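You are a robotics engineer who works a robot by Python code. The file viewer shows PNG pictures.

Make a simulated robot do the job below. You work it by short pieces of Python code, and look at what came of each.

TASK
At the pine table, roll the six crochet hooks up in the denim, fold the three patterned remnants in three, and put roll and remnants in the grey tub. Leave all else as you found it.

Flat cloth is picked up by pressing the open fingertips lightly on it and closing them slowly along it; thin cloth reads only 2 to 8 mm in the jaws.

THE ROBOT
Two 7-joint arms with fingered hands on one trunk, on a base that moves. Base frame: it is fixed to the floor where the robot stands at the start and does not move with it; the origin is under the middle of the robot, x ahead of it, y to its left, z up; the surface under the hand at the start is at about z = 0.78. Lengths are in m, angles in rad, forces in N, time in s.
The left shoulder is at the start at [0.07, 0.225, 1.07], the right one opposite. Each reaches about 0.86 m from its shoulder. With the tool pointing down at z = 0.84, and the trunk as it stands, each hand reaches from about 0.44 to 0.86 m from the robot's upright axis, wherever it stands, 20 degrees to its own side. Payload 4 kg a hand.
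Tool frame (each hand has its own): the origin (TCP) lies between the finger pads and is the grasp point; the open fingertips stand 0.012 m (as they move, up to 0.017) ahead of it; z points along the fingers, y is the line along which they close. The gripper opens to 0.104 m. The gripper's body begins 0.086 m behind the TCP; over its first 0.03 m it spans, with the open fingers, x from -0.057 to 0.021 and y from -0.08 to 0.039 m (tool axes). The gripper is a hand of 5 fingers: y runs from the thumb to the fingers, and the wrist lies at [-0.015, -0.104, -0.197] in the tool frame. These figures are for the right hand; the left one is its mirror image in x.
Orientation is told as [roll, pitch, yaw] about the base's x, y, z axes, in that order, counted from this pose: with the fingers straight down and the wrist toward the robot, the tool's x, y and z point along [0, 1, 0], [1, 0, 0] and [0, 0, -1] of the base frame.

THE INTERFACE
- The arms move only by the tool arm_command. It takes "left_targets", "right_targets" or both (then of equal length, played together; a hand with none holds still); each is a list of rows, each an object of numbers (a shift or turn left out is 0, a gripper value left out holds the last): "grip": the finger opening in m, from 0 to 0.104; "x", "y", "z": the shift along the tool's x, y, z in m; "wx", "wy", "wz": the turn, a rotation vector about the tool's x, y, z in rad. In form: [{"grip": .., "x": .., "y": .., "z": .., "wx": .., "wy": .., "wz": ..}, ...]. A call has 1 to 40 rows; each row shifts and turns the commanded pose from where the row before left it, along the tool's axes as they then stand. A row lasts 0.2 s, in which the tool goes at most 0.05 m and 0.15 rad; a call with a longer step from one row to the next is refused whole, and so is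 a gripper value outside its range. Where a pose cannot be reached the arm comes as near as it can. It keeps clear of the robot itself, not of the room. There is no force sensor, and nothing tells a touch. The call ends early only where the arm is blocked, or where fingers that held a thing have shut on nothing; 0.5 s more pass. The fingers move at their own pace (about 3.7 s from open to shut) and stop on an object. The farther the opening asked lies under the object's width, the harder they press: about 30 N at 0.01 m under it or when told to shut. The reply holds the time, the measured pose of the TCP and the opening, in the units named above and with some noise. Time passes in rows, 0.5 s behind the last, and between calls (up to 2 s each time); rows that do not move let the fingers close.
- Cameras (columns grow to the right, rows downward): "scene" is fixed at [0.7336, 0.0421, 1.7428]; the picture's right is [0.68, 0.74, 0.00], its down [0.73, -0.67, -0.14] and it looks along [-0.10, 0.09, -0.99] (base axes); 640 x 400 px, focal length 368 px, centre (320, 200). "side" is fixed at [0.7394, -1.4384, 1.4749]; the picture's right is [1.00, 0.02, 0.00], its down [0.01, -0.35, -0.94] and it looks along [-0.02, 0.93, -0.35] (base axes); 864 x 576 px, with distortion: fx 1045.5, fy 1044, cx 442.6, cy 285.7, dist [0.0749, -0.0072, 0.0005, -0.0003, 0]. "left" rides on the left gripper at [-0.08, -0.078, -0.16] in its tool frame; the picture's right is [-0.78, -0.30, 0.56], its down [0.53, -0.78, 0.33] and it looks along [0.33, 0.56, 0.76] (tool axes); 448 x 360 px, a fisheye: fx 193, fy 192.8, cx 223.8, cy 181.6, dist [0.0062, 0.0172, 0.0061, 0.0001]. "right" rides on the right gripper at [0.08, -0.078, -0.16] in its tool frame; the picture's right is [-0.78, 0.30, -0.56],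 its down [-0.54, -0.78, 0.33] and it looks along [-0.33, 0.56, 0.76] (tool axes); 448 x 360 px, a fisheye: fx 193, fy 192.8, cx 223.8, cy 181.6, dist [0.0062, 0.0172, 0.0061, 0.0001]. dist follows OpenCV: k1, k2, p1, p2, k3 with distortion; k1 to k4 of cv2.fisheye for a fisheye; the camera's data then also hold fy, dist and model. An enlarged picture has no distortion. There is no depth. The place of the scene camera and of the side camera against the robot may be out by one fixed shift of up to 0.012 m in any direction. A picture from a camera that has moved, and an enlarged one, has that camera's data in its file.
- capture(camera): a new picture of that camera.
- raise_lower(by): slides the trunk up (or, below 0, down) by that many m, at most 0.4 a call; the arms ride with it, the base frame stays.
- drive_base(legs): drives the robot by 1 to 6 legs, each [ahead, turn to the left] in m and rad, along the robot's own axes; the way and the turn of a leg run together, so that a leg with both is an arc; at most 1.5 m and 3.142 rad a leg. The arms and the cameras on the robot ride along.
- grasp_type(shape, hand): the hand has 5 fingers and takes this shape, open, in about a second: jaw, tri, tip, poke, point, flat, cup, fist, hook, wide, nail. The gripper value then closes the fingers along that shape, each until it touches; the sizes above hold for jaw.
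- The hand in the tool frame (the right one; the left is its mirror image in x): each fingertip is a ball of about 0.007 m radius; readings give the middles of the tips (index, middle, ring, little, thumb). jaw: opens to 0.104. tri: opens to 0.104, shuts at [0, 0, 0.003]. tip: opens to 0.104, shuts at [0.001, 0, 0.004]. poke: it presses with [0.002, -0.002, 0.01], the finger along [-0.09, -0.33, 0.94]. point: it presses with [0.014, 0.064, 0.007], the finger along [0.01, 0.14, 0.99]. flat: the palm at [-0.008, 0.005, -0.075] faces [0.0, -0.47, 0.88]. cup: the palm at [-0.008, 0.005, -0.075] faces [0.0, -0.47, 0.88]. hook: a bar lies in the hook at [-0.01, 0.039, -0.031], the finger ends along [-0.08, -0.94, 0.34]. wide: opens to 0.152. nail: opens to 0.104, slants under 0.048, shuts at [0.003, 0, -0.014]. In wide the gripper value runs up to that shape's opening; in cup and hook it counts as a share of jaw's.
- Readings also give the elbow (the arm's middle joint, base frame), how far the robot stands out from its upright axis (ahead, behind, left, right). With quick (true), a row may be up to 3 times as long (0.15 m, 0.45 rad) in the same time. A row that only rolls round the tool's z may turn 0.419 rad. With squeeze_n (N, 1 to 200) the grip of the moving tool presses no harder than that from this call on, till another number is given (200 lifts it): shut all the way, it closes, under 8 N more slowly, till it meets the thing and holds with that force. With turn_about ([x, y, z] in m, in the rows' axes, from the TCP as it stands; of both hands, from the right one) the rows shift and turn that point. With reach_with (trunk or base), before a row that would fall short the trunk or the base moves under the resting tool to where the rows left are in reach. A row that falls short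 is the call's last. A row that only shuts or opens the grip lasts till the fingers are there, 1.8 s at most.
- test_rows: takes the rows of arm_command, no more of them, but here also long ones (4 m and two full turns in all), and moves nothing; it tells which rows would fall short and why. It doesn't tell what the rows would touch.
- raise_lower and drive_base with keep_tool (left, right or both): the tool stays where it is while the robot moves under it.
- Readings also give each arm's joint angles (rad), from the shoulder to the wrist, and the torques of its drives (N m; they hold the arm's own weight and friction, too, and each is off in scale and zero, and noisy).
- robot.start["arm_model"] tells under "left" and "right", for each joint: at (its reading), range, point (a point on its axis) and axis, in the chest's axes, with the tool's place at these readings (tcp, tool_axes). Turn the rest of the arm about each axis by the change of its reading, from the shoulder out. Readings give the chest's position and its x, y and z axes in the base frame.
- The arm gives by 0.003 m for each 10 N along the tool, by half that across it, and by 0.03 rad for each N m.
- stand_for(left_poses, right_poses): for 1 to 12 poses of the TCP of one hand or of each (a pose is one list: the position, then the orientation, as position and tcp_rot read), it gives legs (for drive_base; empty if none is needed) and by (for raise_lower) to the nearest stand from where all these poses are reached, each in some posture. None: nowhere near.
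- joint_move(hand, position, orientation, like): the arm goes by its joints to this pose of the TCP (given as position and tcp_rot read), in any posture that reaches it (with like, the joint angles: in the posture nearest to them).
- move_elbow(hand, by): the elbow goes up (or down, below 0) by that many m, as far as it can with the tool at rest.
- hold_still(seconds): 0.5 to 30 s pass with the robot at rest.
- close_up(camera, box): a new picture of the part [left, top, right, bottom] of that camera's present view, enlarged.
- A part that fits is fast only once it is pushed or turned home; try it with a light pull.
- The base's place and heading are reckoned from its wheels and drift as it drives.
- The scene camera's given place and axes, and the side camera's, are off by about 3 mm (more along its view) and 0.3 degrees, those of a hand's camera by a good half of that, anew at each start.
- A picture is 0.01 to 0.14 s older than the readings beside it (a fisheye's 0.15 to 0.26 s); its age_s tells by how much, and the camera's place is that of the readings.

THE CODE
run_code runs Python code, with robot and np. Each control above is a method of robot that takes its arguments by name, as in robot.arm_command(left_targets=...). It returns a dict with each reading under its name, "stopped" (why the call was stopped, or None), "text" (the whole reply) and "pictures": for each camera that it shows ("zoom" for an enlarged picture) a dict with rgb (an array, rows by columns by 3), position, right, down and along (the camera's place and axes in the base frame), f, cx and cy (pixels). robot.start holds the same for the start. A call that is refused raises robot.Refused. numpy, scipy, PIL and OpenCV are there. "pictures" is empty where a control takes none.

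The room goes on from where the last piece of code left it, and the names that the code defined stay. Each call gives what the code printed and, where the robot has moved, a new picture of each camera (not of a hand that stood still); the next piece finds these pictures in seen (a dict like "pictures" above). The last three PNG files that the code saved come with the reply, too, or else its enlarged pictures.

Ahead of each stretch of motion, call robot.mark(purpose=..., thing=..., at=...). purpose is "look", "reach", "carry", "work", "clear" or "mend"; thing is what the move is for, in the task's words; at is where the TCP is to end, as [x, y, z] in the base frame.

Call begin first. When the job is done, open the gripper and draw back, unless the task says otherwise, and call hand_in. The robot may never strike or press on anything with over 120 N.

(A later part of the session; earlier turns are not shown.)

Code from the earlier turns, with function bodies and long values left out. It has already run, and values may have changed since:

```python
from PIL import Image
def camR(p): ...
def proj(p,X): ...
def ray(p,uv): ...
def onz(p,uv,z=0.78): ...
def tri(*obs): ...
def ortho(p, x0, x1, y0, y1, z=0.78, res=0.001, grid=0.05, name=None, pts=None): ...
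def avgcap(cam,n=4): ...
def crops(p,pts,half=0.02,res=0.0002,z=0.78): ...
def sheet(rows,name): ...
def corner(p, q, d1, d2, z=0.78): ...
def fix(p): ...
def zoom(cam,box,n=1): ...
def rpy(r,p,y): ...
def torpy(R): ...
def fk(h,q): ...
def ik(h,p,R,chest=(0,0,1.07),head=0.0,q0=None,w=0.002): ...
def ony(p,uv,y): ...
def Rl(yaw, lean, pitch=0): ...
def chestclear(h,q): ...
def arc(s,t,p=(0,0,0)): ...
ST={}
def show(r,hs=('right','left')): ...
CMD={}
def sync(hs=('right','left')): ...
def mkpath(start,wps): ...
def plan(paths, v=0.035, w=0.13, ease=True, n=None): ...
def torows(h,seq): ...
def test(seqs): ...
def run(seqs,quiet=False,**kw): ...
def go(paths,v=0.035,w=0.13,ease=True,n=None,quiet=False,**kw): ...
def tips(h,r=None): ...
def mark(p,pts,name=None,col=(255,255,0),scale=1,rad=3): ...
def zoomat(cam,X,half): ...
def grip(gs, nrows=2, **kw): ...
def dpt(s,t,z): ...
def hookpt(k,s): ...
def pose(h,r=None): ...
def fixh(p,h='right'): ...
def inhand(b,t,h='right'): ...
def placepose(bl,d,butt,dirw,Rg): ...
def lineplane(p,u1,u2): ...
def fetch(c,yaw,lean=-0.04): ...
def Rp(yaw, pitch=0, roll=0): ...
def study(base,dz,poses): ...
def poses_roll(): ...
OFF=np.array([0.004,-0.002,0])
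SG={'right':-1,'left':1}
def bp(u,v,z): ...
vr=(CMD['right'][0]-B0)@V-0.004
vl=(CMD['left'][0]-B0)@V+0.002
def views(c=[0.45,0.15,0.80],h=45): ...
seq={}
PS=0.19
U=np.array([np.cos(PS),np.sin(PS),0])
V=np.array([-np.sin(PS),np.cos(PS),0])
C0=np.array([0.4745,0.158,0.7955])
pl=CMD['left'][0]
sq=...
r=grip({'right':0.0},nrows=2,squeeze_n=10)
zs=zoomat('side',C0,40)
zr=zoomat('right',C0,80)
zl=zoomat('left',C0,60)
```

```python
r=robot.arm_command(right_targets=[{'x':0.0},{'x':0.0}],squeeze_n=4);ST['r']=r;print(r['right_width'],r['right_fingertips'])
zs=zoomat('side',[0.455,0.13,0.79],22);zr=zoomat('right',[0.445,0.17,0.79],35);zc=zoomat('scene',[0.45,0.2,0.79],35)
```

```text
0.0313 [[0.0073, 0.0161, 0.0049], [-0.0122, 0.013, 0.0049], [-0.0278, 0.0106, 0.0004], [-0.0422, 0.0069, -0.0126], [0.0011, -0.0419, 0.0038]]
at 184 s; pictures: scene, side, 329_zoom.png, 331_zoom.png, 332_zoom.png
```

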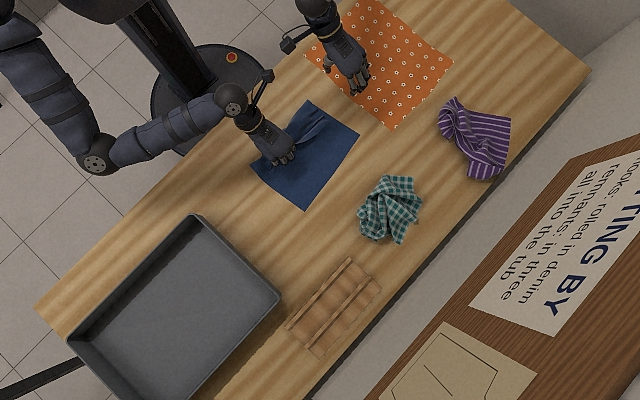

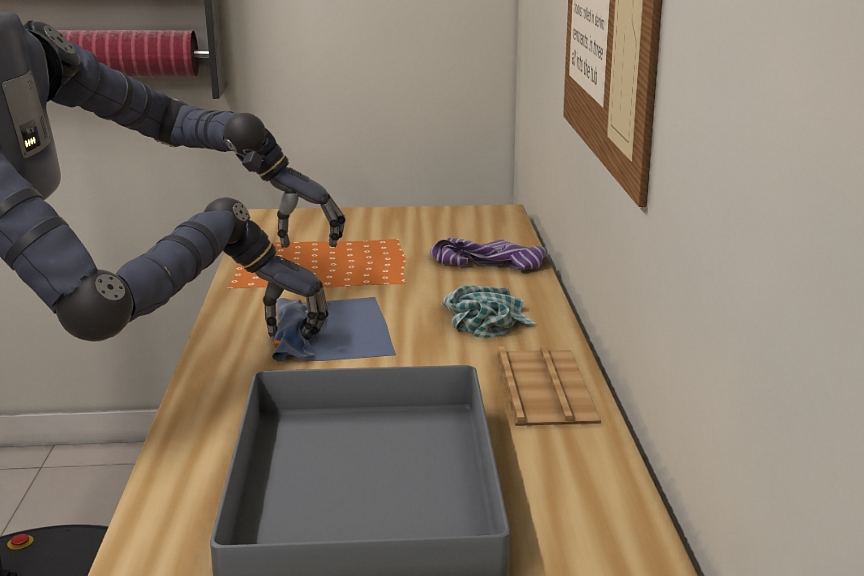

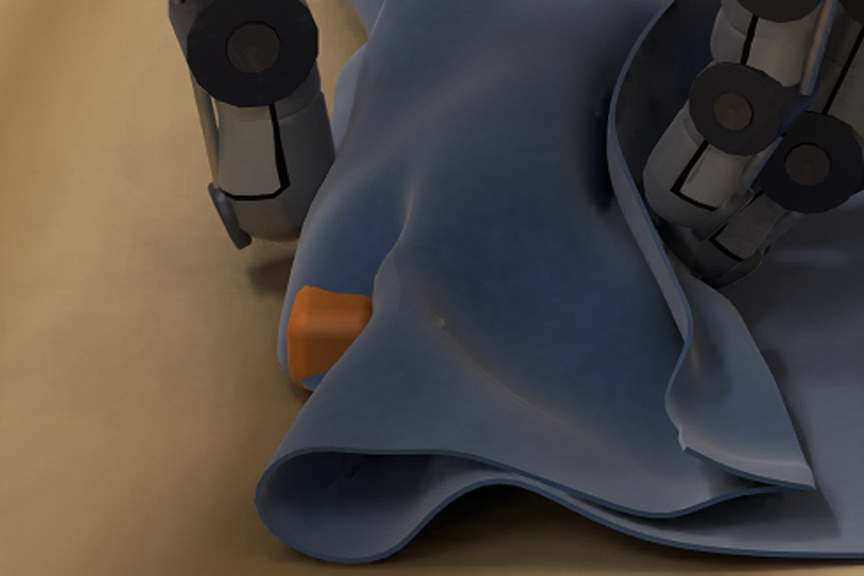

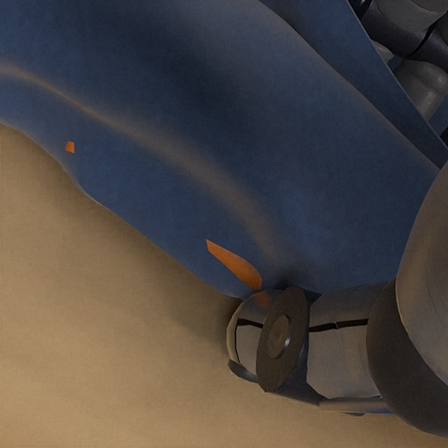

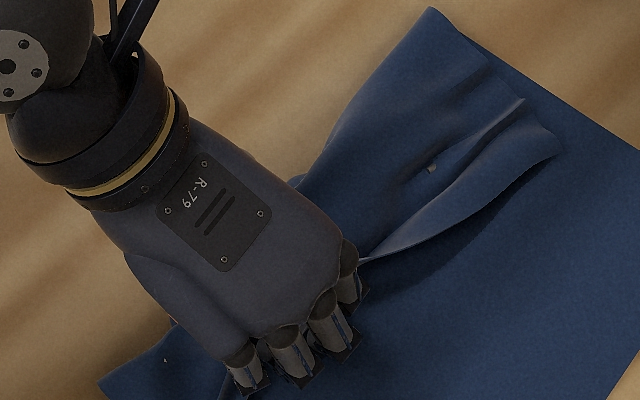

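```python
def turnseq(h,cl,c0,c1,p0,p1,yaw,n,zf=None,g=None):
    s=[]
    for i in range(1,n+1):
        u=i/n;u=u*u*(3-2*u)*0.5+u*0.5
        R=Rp(yaw,p0+(p1-p0)*u);c=c0+(c1-c0)*u
        if zf is not None: c=np.r_[c[:2],zf(u,p0+(p1-p0)*u)]
        s.append((c-R@cl,R,g))
    return s
cl=np.array([0,-0.0135,0.002]);c0=CMD['right'][0]+CMD['right'][1]@cl;print(c0)
c1=c0+0.02*U;c1[2]=0.83
sr=turnseq('right',cl,c0,c1,0,1.25,PS,13,zf=lambda u,p:c0[2]+0.037*np.sin(min(p,1.25))**0.8/np.sin(1.25)**0.8)
robot.mark(purpose='work',thing='denim',at=sr[-1][0].tolist())
print(test({'right':sr}))
r=run({'right':sr});print(r['right_fingertips'])
zs=zoomat('side',c1,40);Image.fromarray(zs['rgb']).save('b.png')
zr=zoomat('right',c1,90);zl=zoomat('left',c1,60)
sheet([[Image.fromarray(zl['rgb']).resize((672,672)),Image.fromarray(zr['rgb']).resize((672,672))]],'c.png')
zc=zoomat('scene',[0.5,0.19,0.79],70);ortho(zc,0.38,0.66,0.0,0.38,z=0.82,res=0.0004,grid=0.02,name='a.png',pts=tips('right')-OFF)
```

```text
[0.4612 0.1555 0.7935]
right hand would fall short: row 11, 12, 13 (row 11: the arm is stretched; short by 0.001 m and 0.087 rad; no clear posture reaches the last pose from here; it does with the base 0.1 m ahead and 0.0 to the left and the trunk moved by -0.15; it does with the tool turned by [0.192, -0.349, -0.349] rad about the base axes; with reach_with the robot looks for a place from which the rows are in reach)
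right fingertips at the last pose, as now bent (base frame): [[0.486, 0.167, 0.801], [0.489, 0.15, 0.803], [0.495, 0.134, 0.806], [0.509, 0.121, 0.814], [0.471, 0.159, 0.856]]
t 187.4 stopped None chest z 1.2009
  right [0.4862, 0.1611, 0.816] [0.0, 1.032, 0.194] err [-0.7  0.7 -2.3] [ 0.042 -0.214  0.004] w 0.0078 elb [0.332, 0.047, 1.102] q [ 1.22 -0.31 -1.1   0.12  1.06 -1.67  0.27]
[[0.007, 0.0051, 0.0057], [-0.0119, 0.0039, 0.006], [-0.0275, 0.0114, -0.0006], [-0.043, 0.0016, -0.0118], [-0.0002, -0.0301, 0.0037]]
at 191 s; pictures: scene, right, side, b.png, c.png, a.png
```

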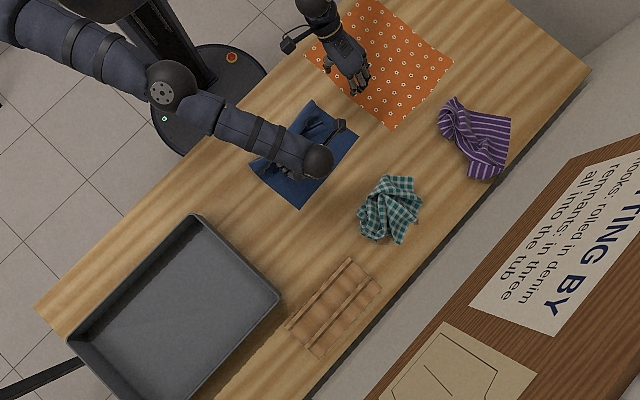

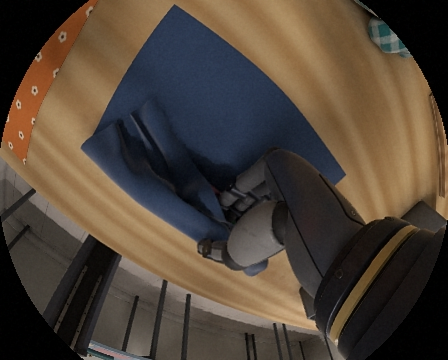

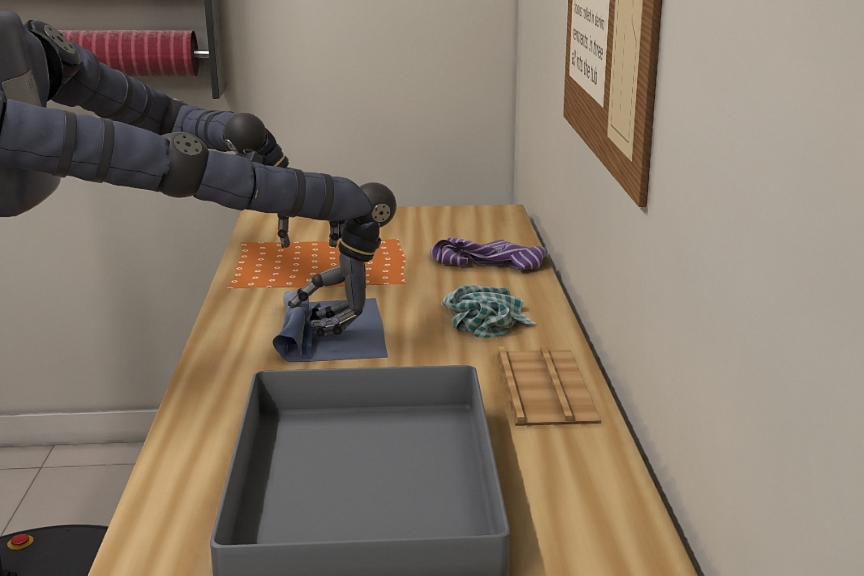

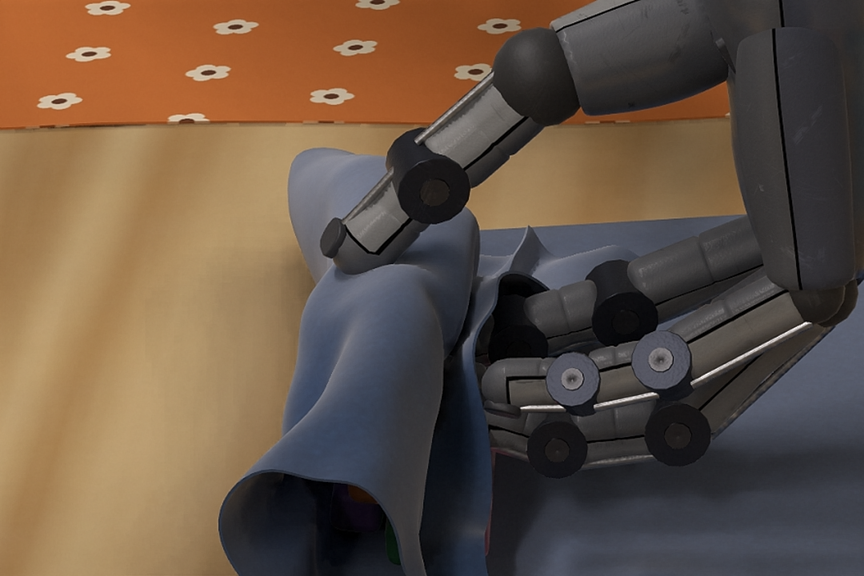

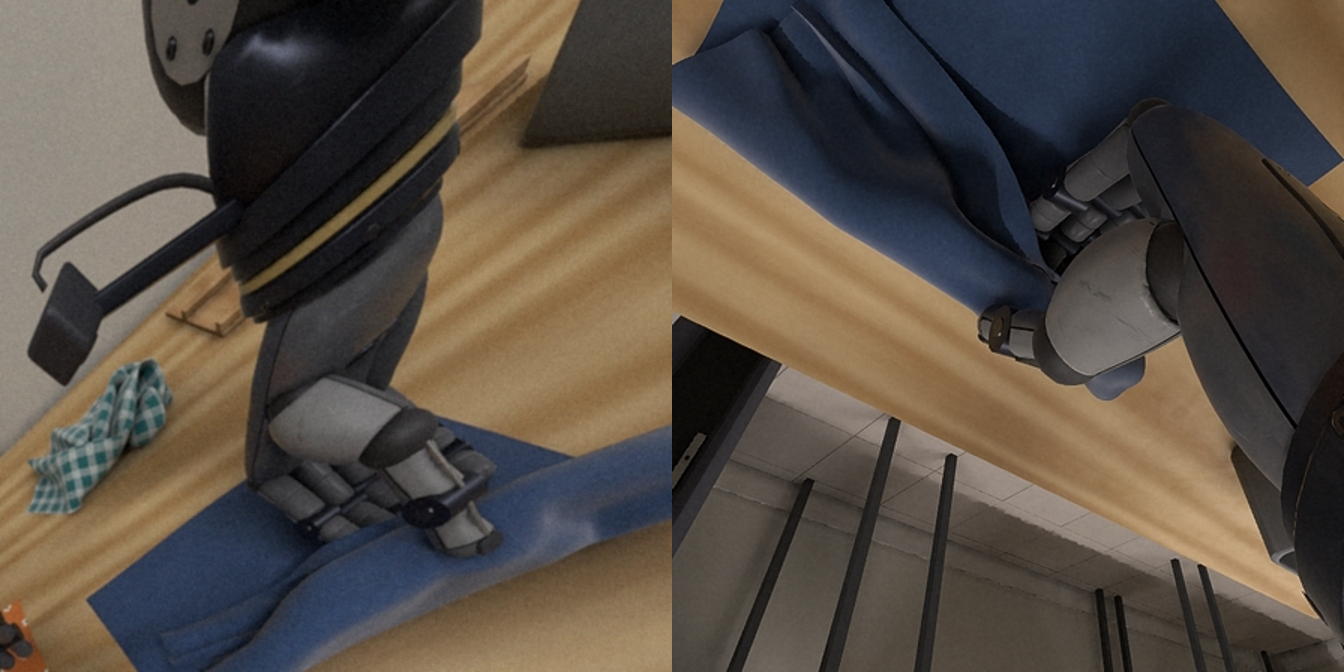

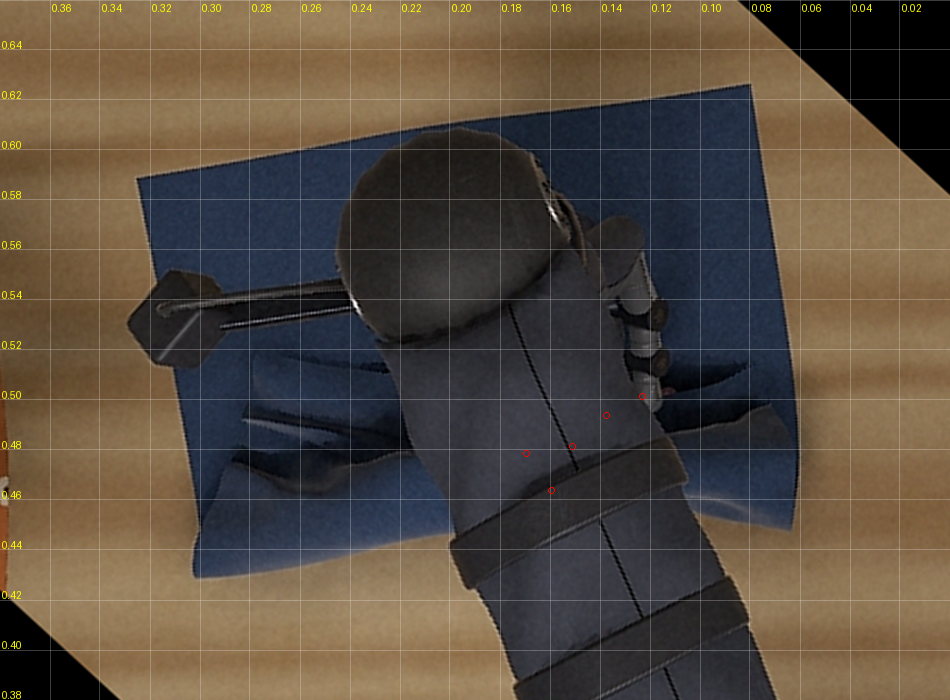

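```python
print([l for l in r['text'].split('\n')][:3])
zs=zoomat('side',[0.485,0.10,0.795],28)
im=(np.clip(zs['rgb']/255.,0,1)**0.55*255).astype(np.uint8);Image.fromarray(im).save('a.png')
zr=zoomat('right',[0.49,0.2,0.79],55);im=(np.clip(zr['rgb']/255.,0,1)**0.55*255).astype(np.uint8);Image.fromarray(im).resize((896,896),Image.BICUBIC).save('b.png')
zc=zoomat('scene',[0.5,0.19,0.79],50);im=(np.clip(zc['rgb']/255.,0,1)**0.55*255).astype(np.uint8);Image.fromarray(im).resize((1280,800),Image.BICUBIC).save('c.png')
```

```text
['clock: 187.4', 'left_position: [0.4654, 0.3744, 0.8775]', 'left_tcp_rot: [-0.003, 0.003, 0.117]']
at 195 s; pictures: a.png, b.png, c.png
```

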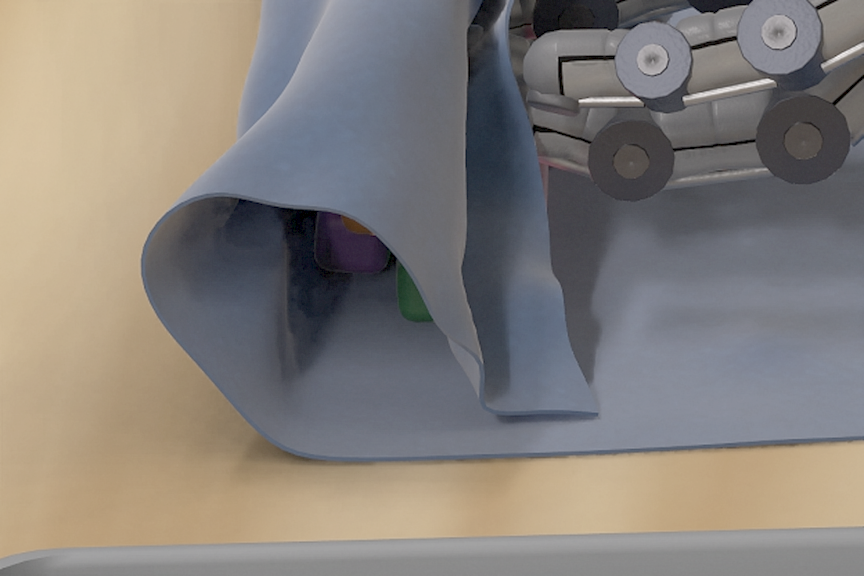

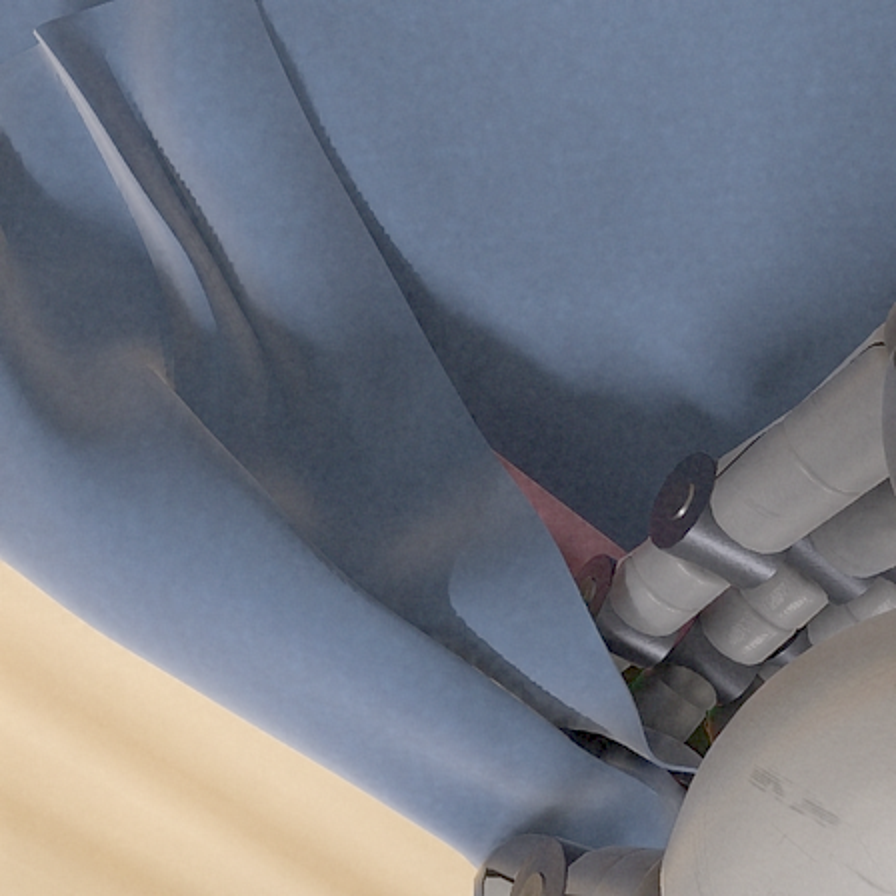

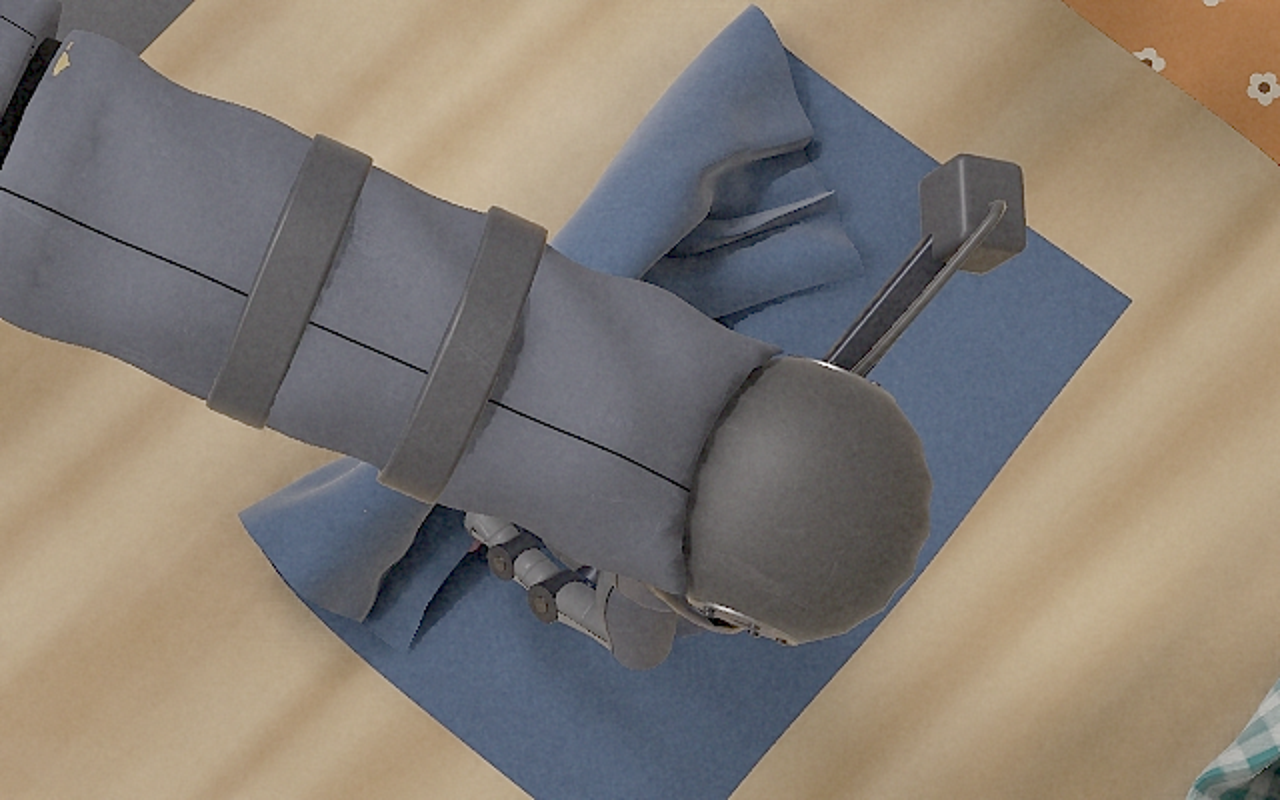

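```python
for nm,uv,z in (('green butt',(420,295),0.788),('purple butt',(350,245),0.792),('pink front top',(549,175),0.794),('flap corner',(598,413),0.785),('flap crease',(490,412),0.785),('bottom lift',(310,458),0.782)):
    print(nm,onz(zs,uv,z))
for uv in ((495,452),(625,556)): print('pink',onz(fixh(zr),np.array(uv)/2,0.794))
print(ony(zs,(142,265),0.06),ony(zs,(220,195),0.06))
print(tips('right'))
sync(['right']);print(torpy(CMD['right'][1]))
```

```text
green butt [0.4805 0.113  0.788 ]
purple butt [0.468  0.1232 0.792 ]
pink front top [0.4965 0.147  0.794 ]
flap corner [0.5133 0.0757 0.785 ]
flap crease [0.4966 0.0758 0.785 ]
bottom lift [0.4703 0.0649 0.782 ]
pink [0.4967 0.2    0.794 ]
pink [0.4997 0.1699 0.794 ]
[0.4473 0.06   0.8163] [0.4598 0.06   0.828 ]
[[0.4826 0.1675 0.8087]
 [0.4854 0.1488 0.8096]
 [0.4977 0.1353 0.8065]
 [0.5052 0.121  0.8207]
 [0.468  0.1573 0.8399]]
[-0.     1.032  0.194]
at 195 s; pictures: none, as the robot has not moved
```

```python
def safe(sq,**kw):
    t=test(sq)
    if not t.startswith('every'): print(t);raise RuntimeError('not in reach')
    return run(sq,**kw)
def bright(p,name,size=None,g=0.6):
    im=Image.fromarray((np.clip(p['rgb']/255.,0,1)**g*255).astype(np.uint8))
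    if size: im=im.resize(size,Image.BICUBIC)
    if name: im.save(name)
    return im
fl=np.array([0,0.005,0.005]);p0,R_=CMD['right'];f0=p0+R_@fl;print(f0)
f1=np.array([0.4815,0.1605,0.8055])
sr=turnseq('right',fl,f0,f1,1.032,0.3,PS,9)
robot.mark(purpose='mend',thing='denim',at=sr[-1][0].tolist())
r=safe({'right':sr});print(r['right_fingertips'],tips('right'))
zs=zoomat('side',[0.475,0.12,0.80],32);bright(zs,'a.png')
zr=zoomat('right',[0.48,0.19,0.79],65);bright(zr,'b.png',(896,896))
```

```text
[0.4845 0.1608 0.8091]
t 197.8 stopped None chest z 1.2007
  right [0.4778, 0.1592, 0.8113] [0.002, 0.305, 0.188] err [-0.5 -0.7 -0.5] [ 0.001  0.005 -0.003] w 0.0078 elb [0.319, -0.149, 1.026] q [ 0.98  0.3  -1.31  1.56  0.72 -1.44  1.04]
[[0.0065, 0.0038, 0.0041], [-0.0119, 0.0039, 0.006], [-0.0275, 0.0114, -0.0006], [-0.043, 0.0016, -0.0118], [0.0005, -0.0315, 0.0042]] [[0.4789 0.166  0.8063]
 [0.4819 0.1479 0.8044]
 [0.4938 0.1342 0.8084]
 [0.4908 0.1179 0.822 ]
 [0.4469 0.1538 0.8168]]
at 199 s; pictures: scene, right, side, a.png, b.png
```

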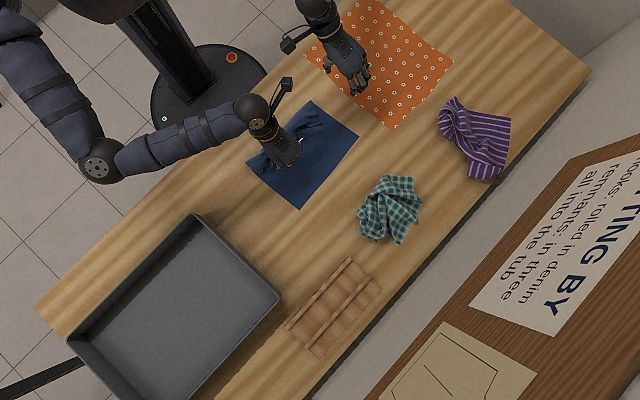

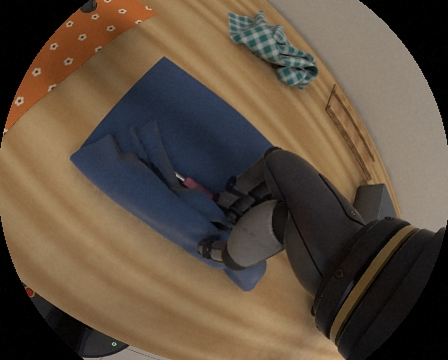

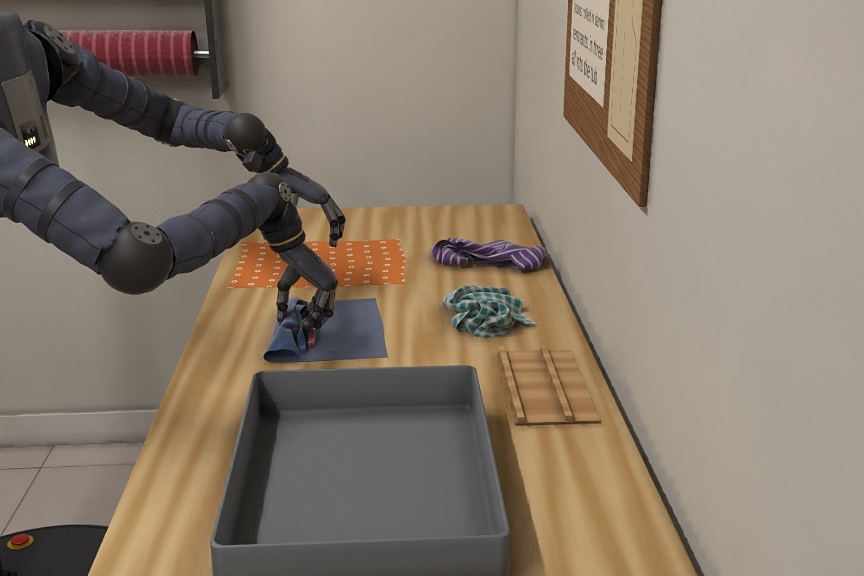

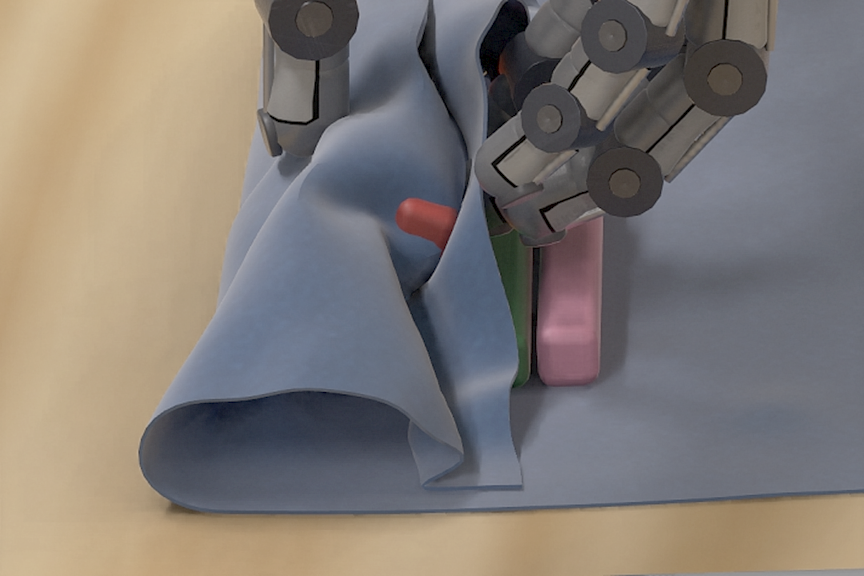

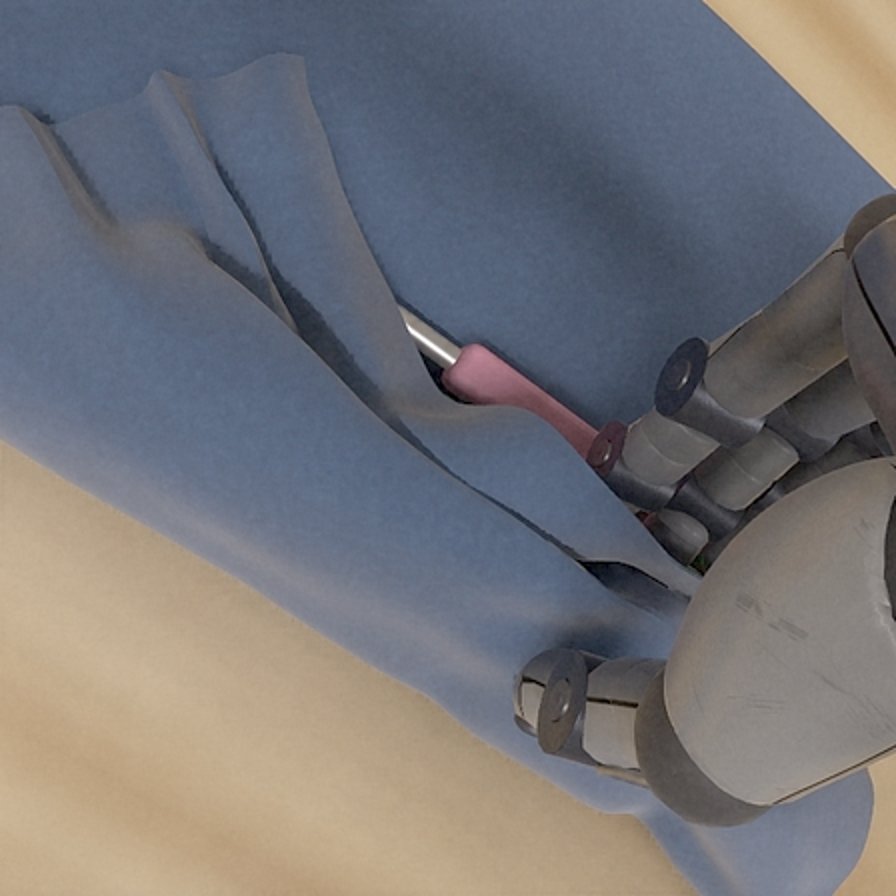

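```python
p0,R_=CMD['right']
sr=[(p0+du*U+[0,0,dz],R_,0.055) for du,dz in ((0,0.001),(0,0.003),(0.001,0.005),(0.002,0.007),(0.003,0.009),(0.004,0.012),(0.006,0.018),(0.008,0.028),(0.012,0.042))]
sr+=[(p0+du*U+dv*V+[0,0,dz],Rp(PS+0.03,pt),0.055) for du,dv,dz,pt in ((0.025,-0.012,0.056,0.22),(0.05,-0.035,0.064,0.14),(0.08,-0.065,0.064,0.06),(0.10,-0.085,0.062,0.0),(0.108,-0.092,0.06,0.0))]
r=safe({'right':sr})
zs=zoomat('side',[0.475,0.15,0.80],40);bright(zs,'b.png')
zr=zoomat('right',[0.48,0.19,0.79],75);zl=zoomat('left',[0.48,0.19,0.79],75);sheet([[bright(zl,None,(672,672)),bright(zr,None,(672,672))]],'c.png')
zc=zoomat('scene',[0.5,0.19,0.79],70);zc['rgb']=np.array(bright(zc,None));ortho(zc,0.38,0.66,0.0,0.38,z=0.79,res=0.0004,grid=0.02,name='a.png')
```

```text
t 205.6 stopped None chest z 1.2007
  right [0.6022, 0.0888, 0.872] [0.0, 0.005, 0.218] err [ 0.5 -1.1  0.2] [-0.001  0.005 -0.002] w 0.0548 elb [0.32, -0.198, 1.056] q [ 1.05  0.45 -1.21  1.5   0.63 -1.2   0.85]
at 206 s; pictures: scene, right, side, b.png, c.png, a.png
```

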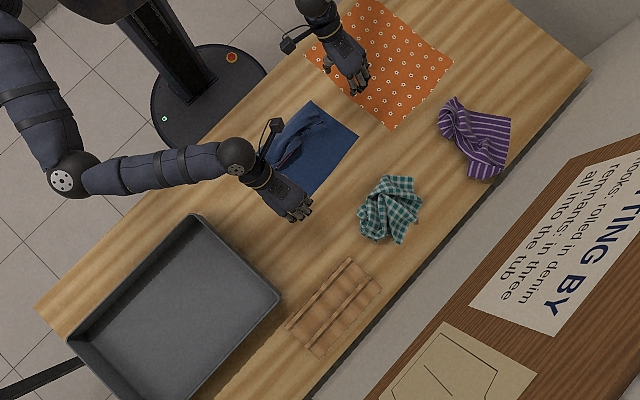

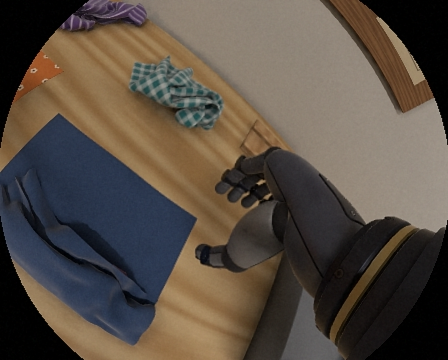

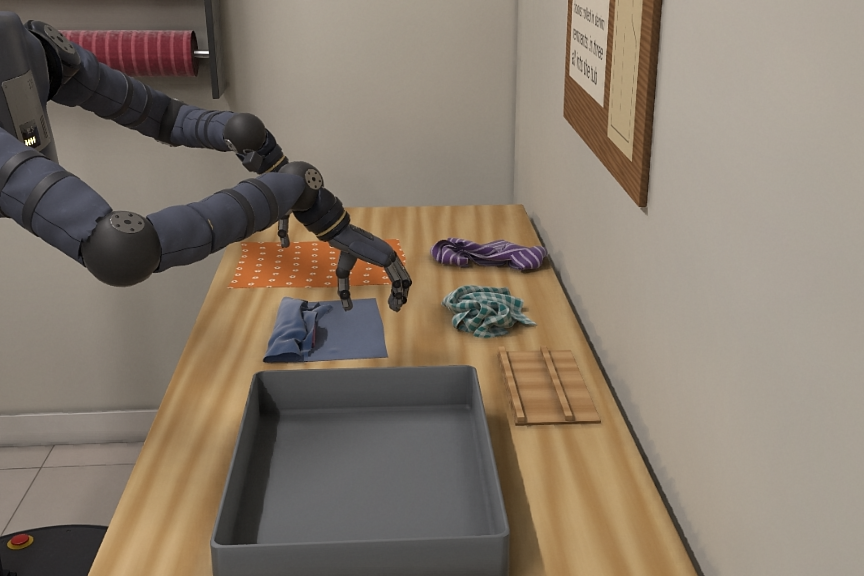

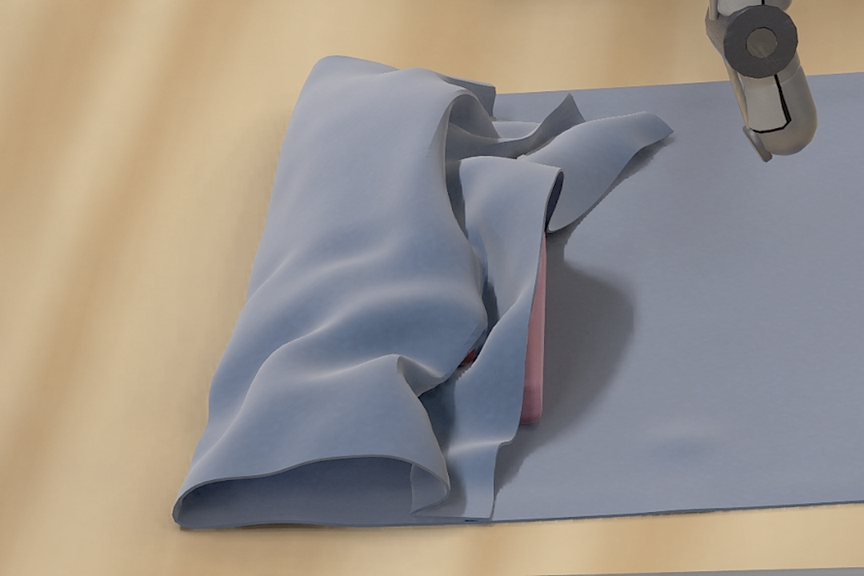

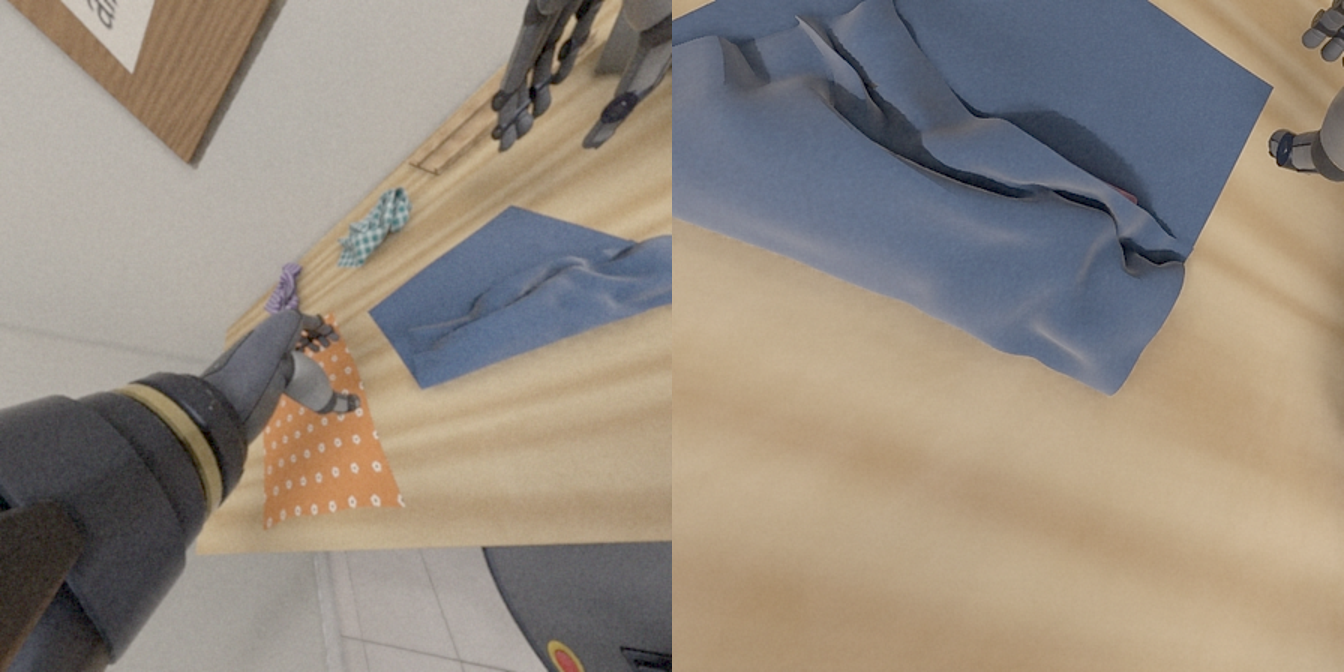

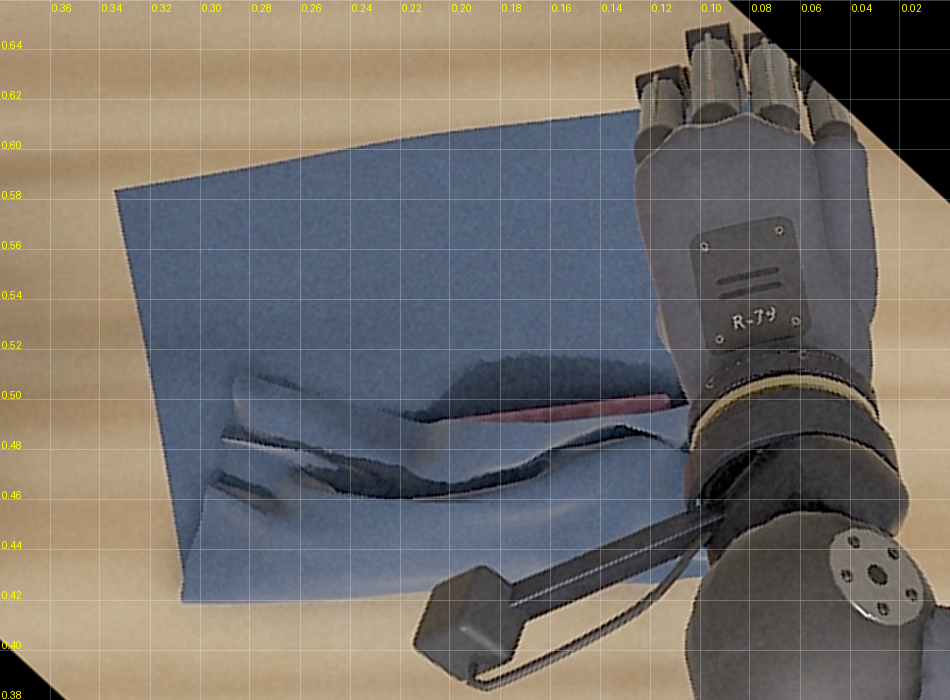

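```python
PS=0.13
U=np.array([np.cos(PS),np.sin(PS),0]);V=np.array([-np.sin(PS),np.cos(PS),0])
F0=np.array([0.5195,0.171,0.7955])       # finger line in front of pink
pr=F0-0.059*U
pl=np.array([0.565,0.283,0.7908]);RL=Rp(-0.45,0.0)
robot.mark(purpose='mend',thing='crochet hooks',at=(pr-0.065*U).tolist())
sq=plan({'right':[(pr+[0.06,-0.03,0.075],Rp(PS+0.05,0),0.104),(pr+[0.012,-0.004,0.062],Rp(PS,0)),(pr+[0,0,0.03],None),(pr,None)],
 'left':[(pl+[-0.05,0.06,0.07],Rp(-0.15,0),0.035),(pl+[-0.008,0.012,0.04],RL),(pl+[0,0,0.015],None),(pl,None)]},v=[0.012,0.012,0.012,0.008])
r=safe(sq,squeeze_n=15);print(tips('right'),tips('left'))
zs=zoomat('side',[0.47,0.17,0.80],48);bright(zs,'b.png')
zr=zoomat('right',[0.48,0.19,0.79],85);bright(zr,'c.png',(896,896))
```

```text
t 210.3 stopped None chest z 1.201
  right [0.461, 0.1627, 0.7957] [-0.004, 0.002, 0.131] err [ 0.  -0.7  0.2] [-0.004  0.001  0.001] w 0.0966 elb [0.288, -0.167, 0.992] q [ 0.84  0.35 -1.38  1.77  0.27 -1.42  1.29]
  left [0.5662, 0.2822, 0.7922] [-0.003, 0.0, -0.449] err [ 1.2 -0.8  1.4] [-0.003  0.001  0.001] w 0.0336 elb [0.239, 0.536, 1.017] q [ 0.85  0.56 -1.13  1.47  0.77 -0.9   0.37]
[[0.5185 0.1764 0.7932]
 [0.5197 0.1594 0.7918]
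 [0.5247 0.1424 0.7961]
 [0.5236 0.1279 0.8148]
 [0.4016 0.1553 0.7934]] [[0.586  0.267  0.7878]
 [0.593  0.282  0.7884]
 [0.6005 0.2959 0.7925]
 [0.6095 0.3097 0.8044]
 [0.5433 0.293  0.789 ]]
at 212 s; pictures: scene, right, left, side, b.png, c.png
```

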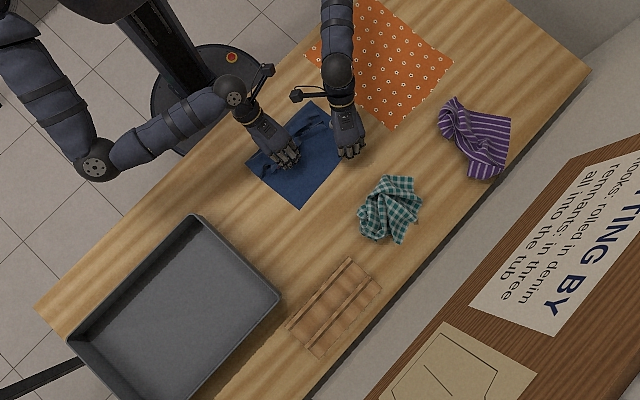

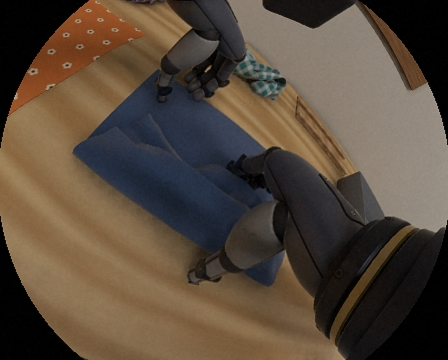

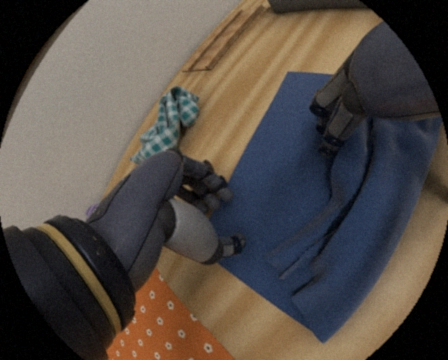

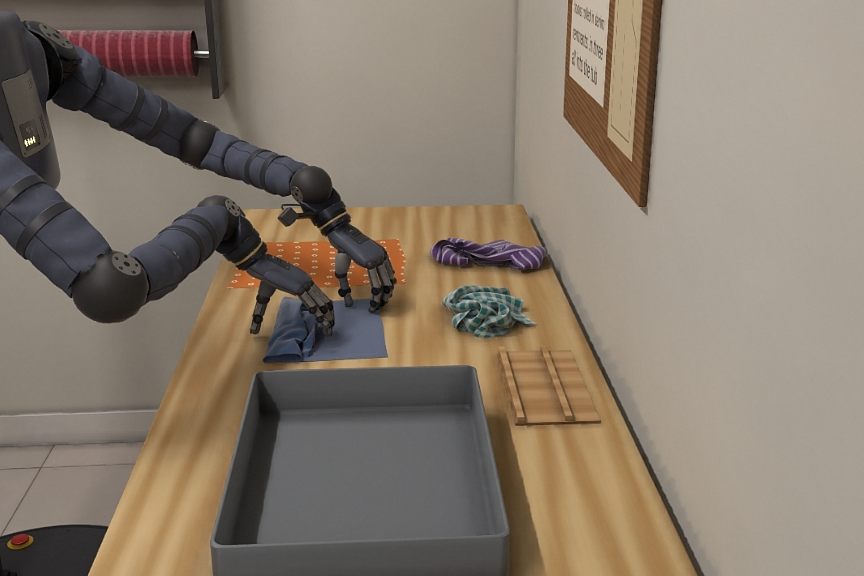

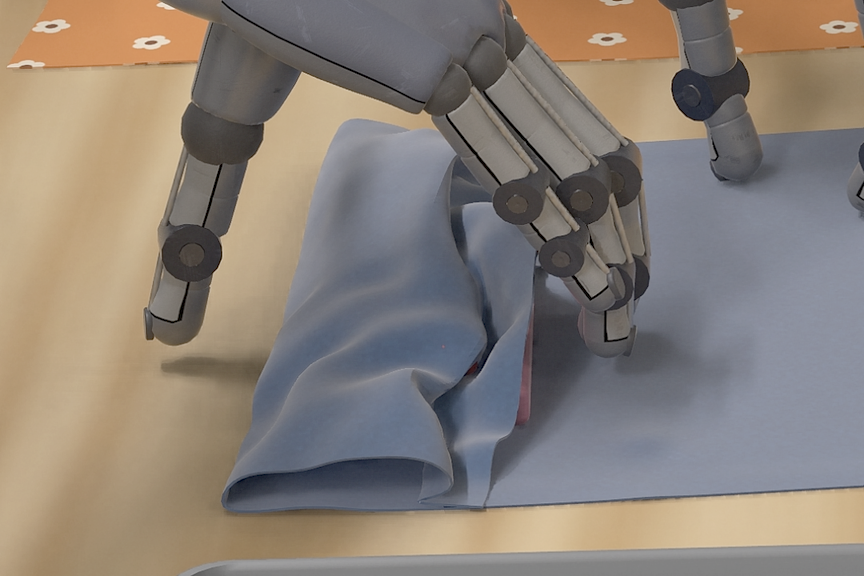

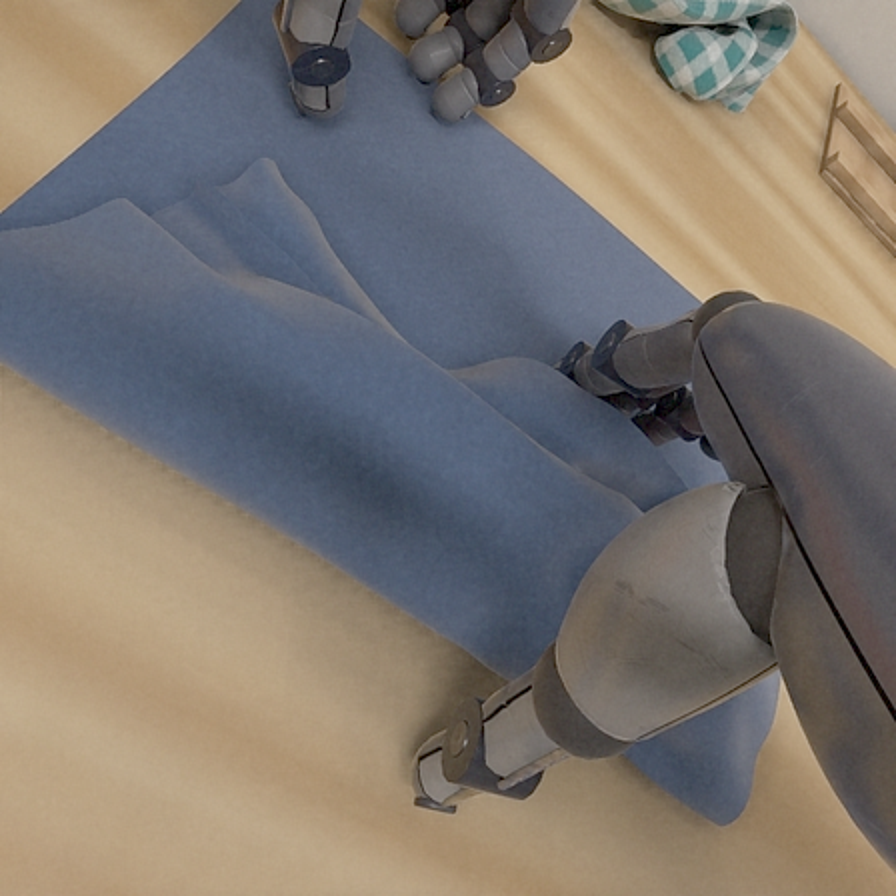

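```python
p0=CMD['right'][0]+[0,0,-0.002]
r=go({'right':[(p0-0.005*U,None),(p0-0.042*U,None)]},v=0.006);print(tips('right'))
zs=zoomat('side',[0.45,0.15,0.80],45);bright(zs,'b.png')
zl=zoomat('left',[0.46,0.19,0.79],85);bright(zl,'c.png',(896,896))
zc=zoomat('scene',[0.46,0.19,0.79],70);zc['rgb']=np.array(bright(zc,None));ortho(zc,0.34,0.64,0.0,0.38,z=0.79,res=0.0004,grid=0.02,name='a.png')
```

```text
t 216.8 stopped None chest z 1.2003
  right [0.4191, 0.1575, 0.7944] [-0.003, 0.0, 0.122] err [-0.3 -0.4  0.9] [-0.003 -0.    -0.008] w 0.096 elb [0.277, -0.177, 0.983] q [ 0.8   0.38 -1.42  1.9   0.21 -1.51  1.36]
[[0.4764 0.1696 0.792 ]
 [0.4797 0.1536 0.7892]
 [0.4826 0.1367 0.7949]
 [0.4814 0.1221 0.8135]
 [0.3596 0.1506 0.792 ]]
at 219 s; pictures: scene, right, side, b.png, c.png, a.png
```

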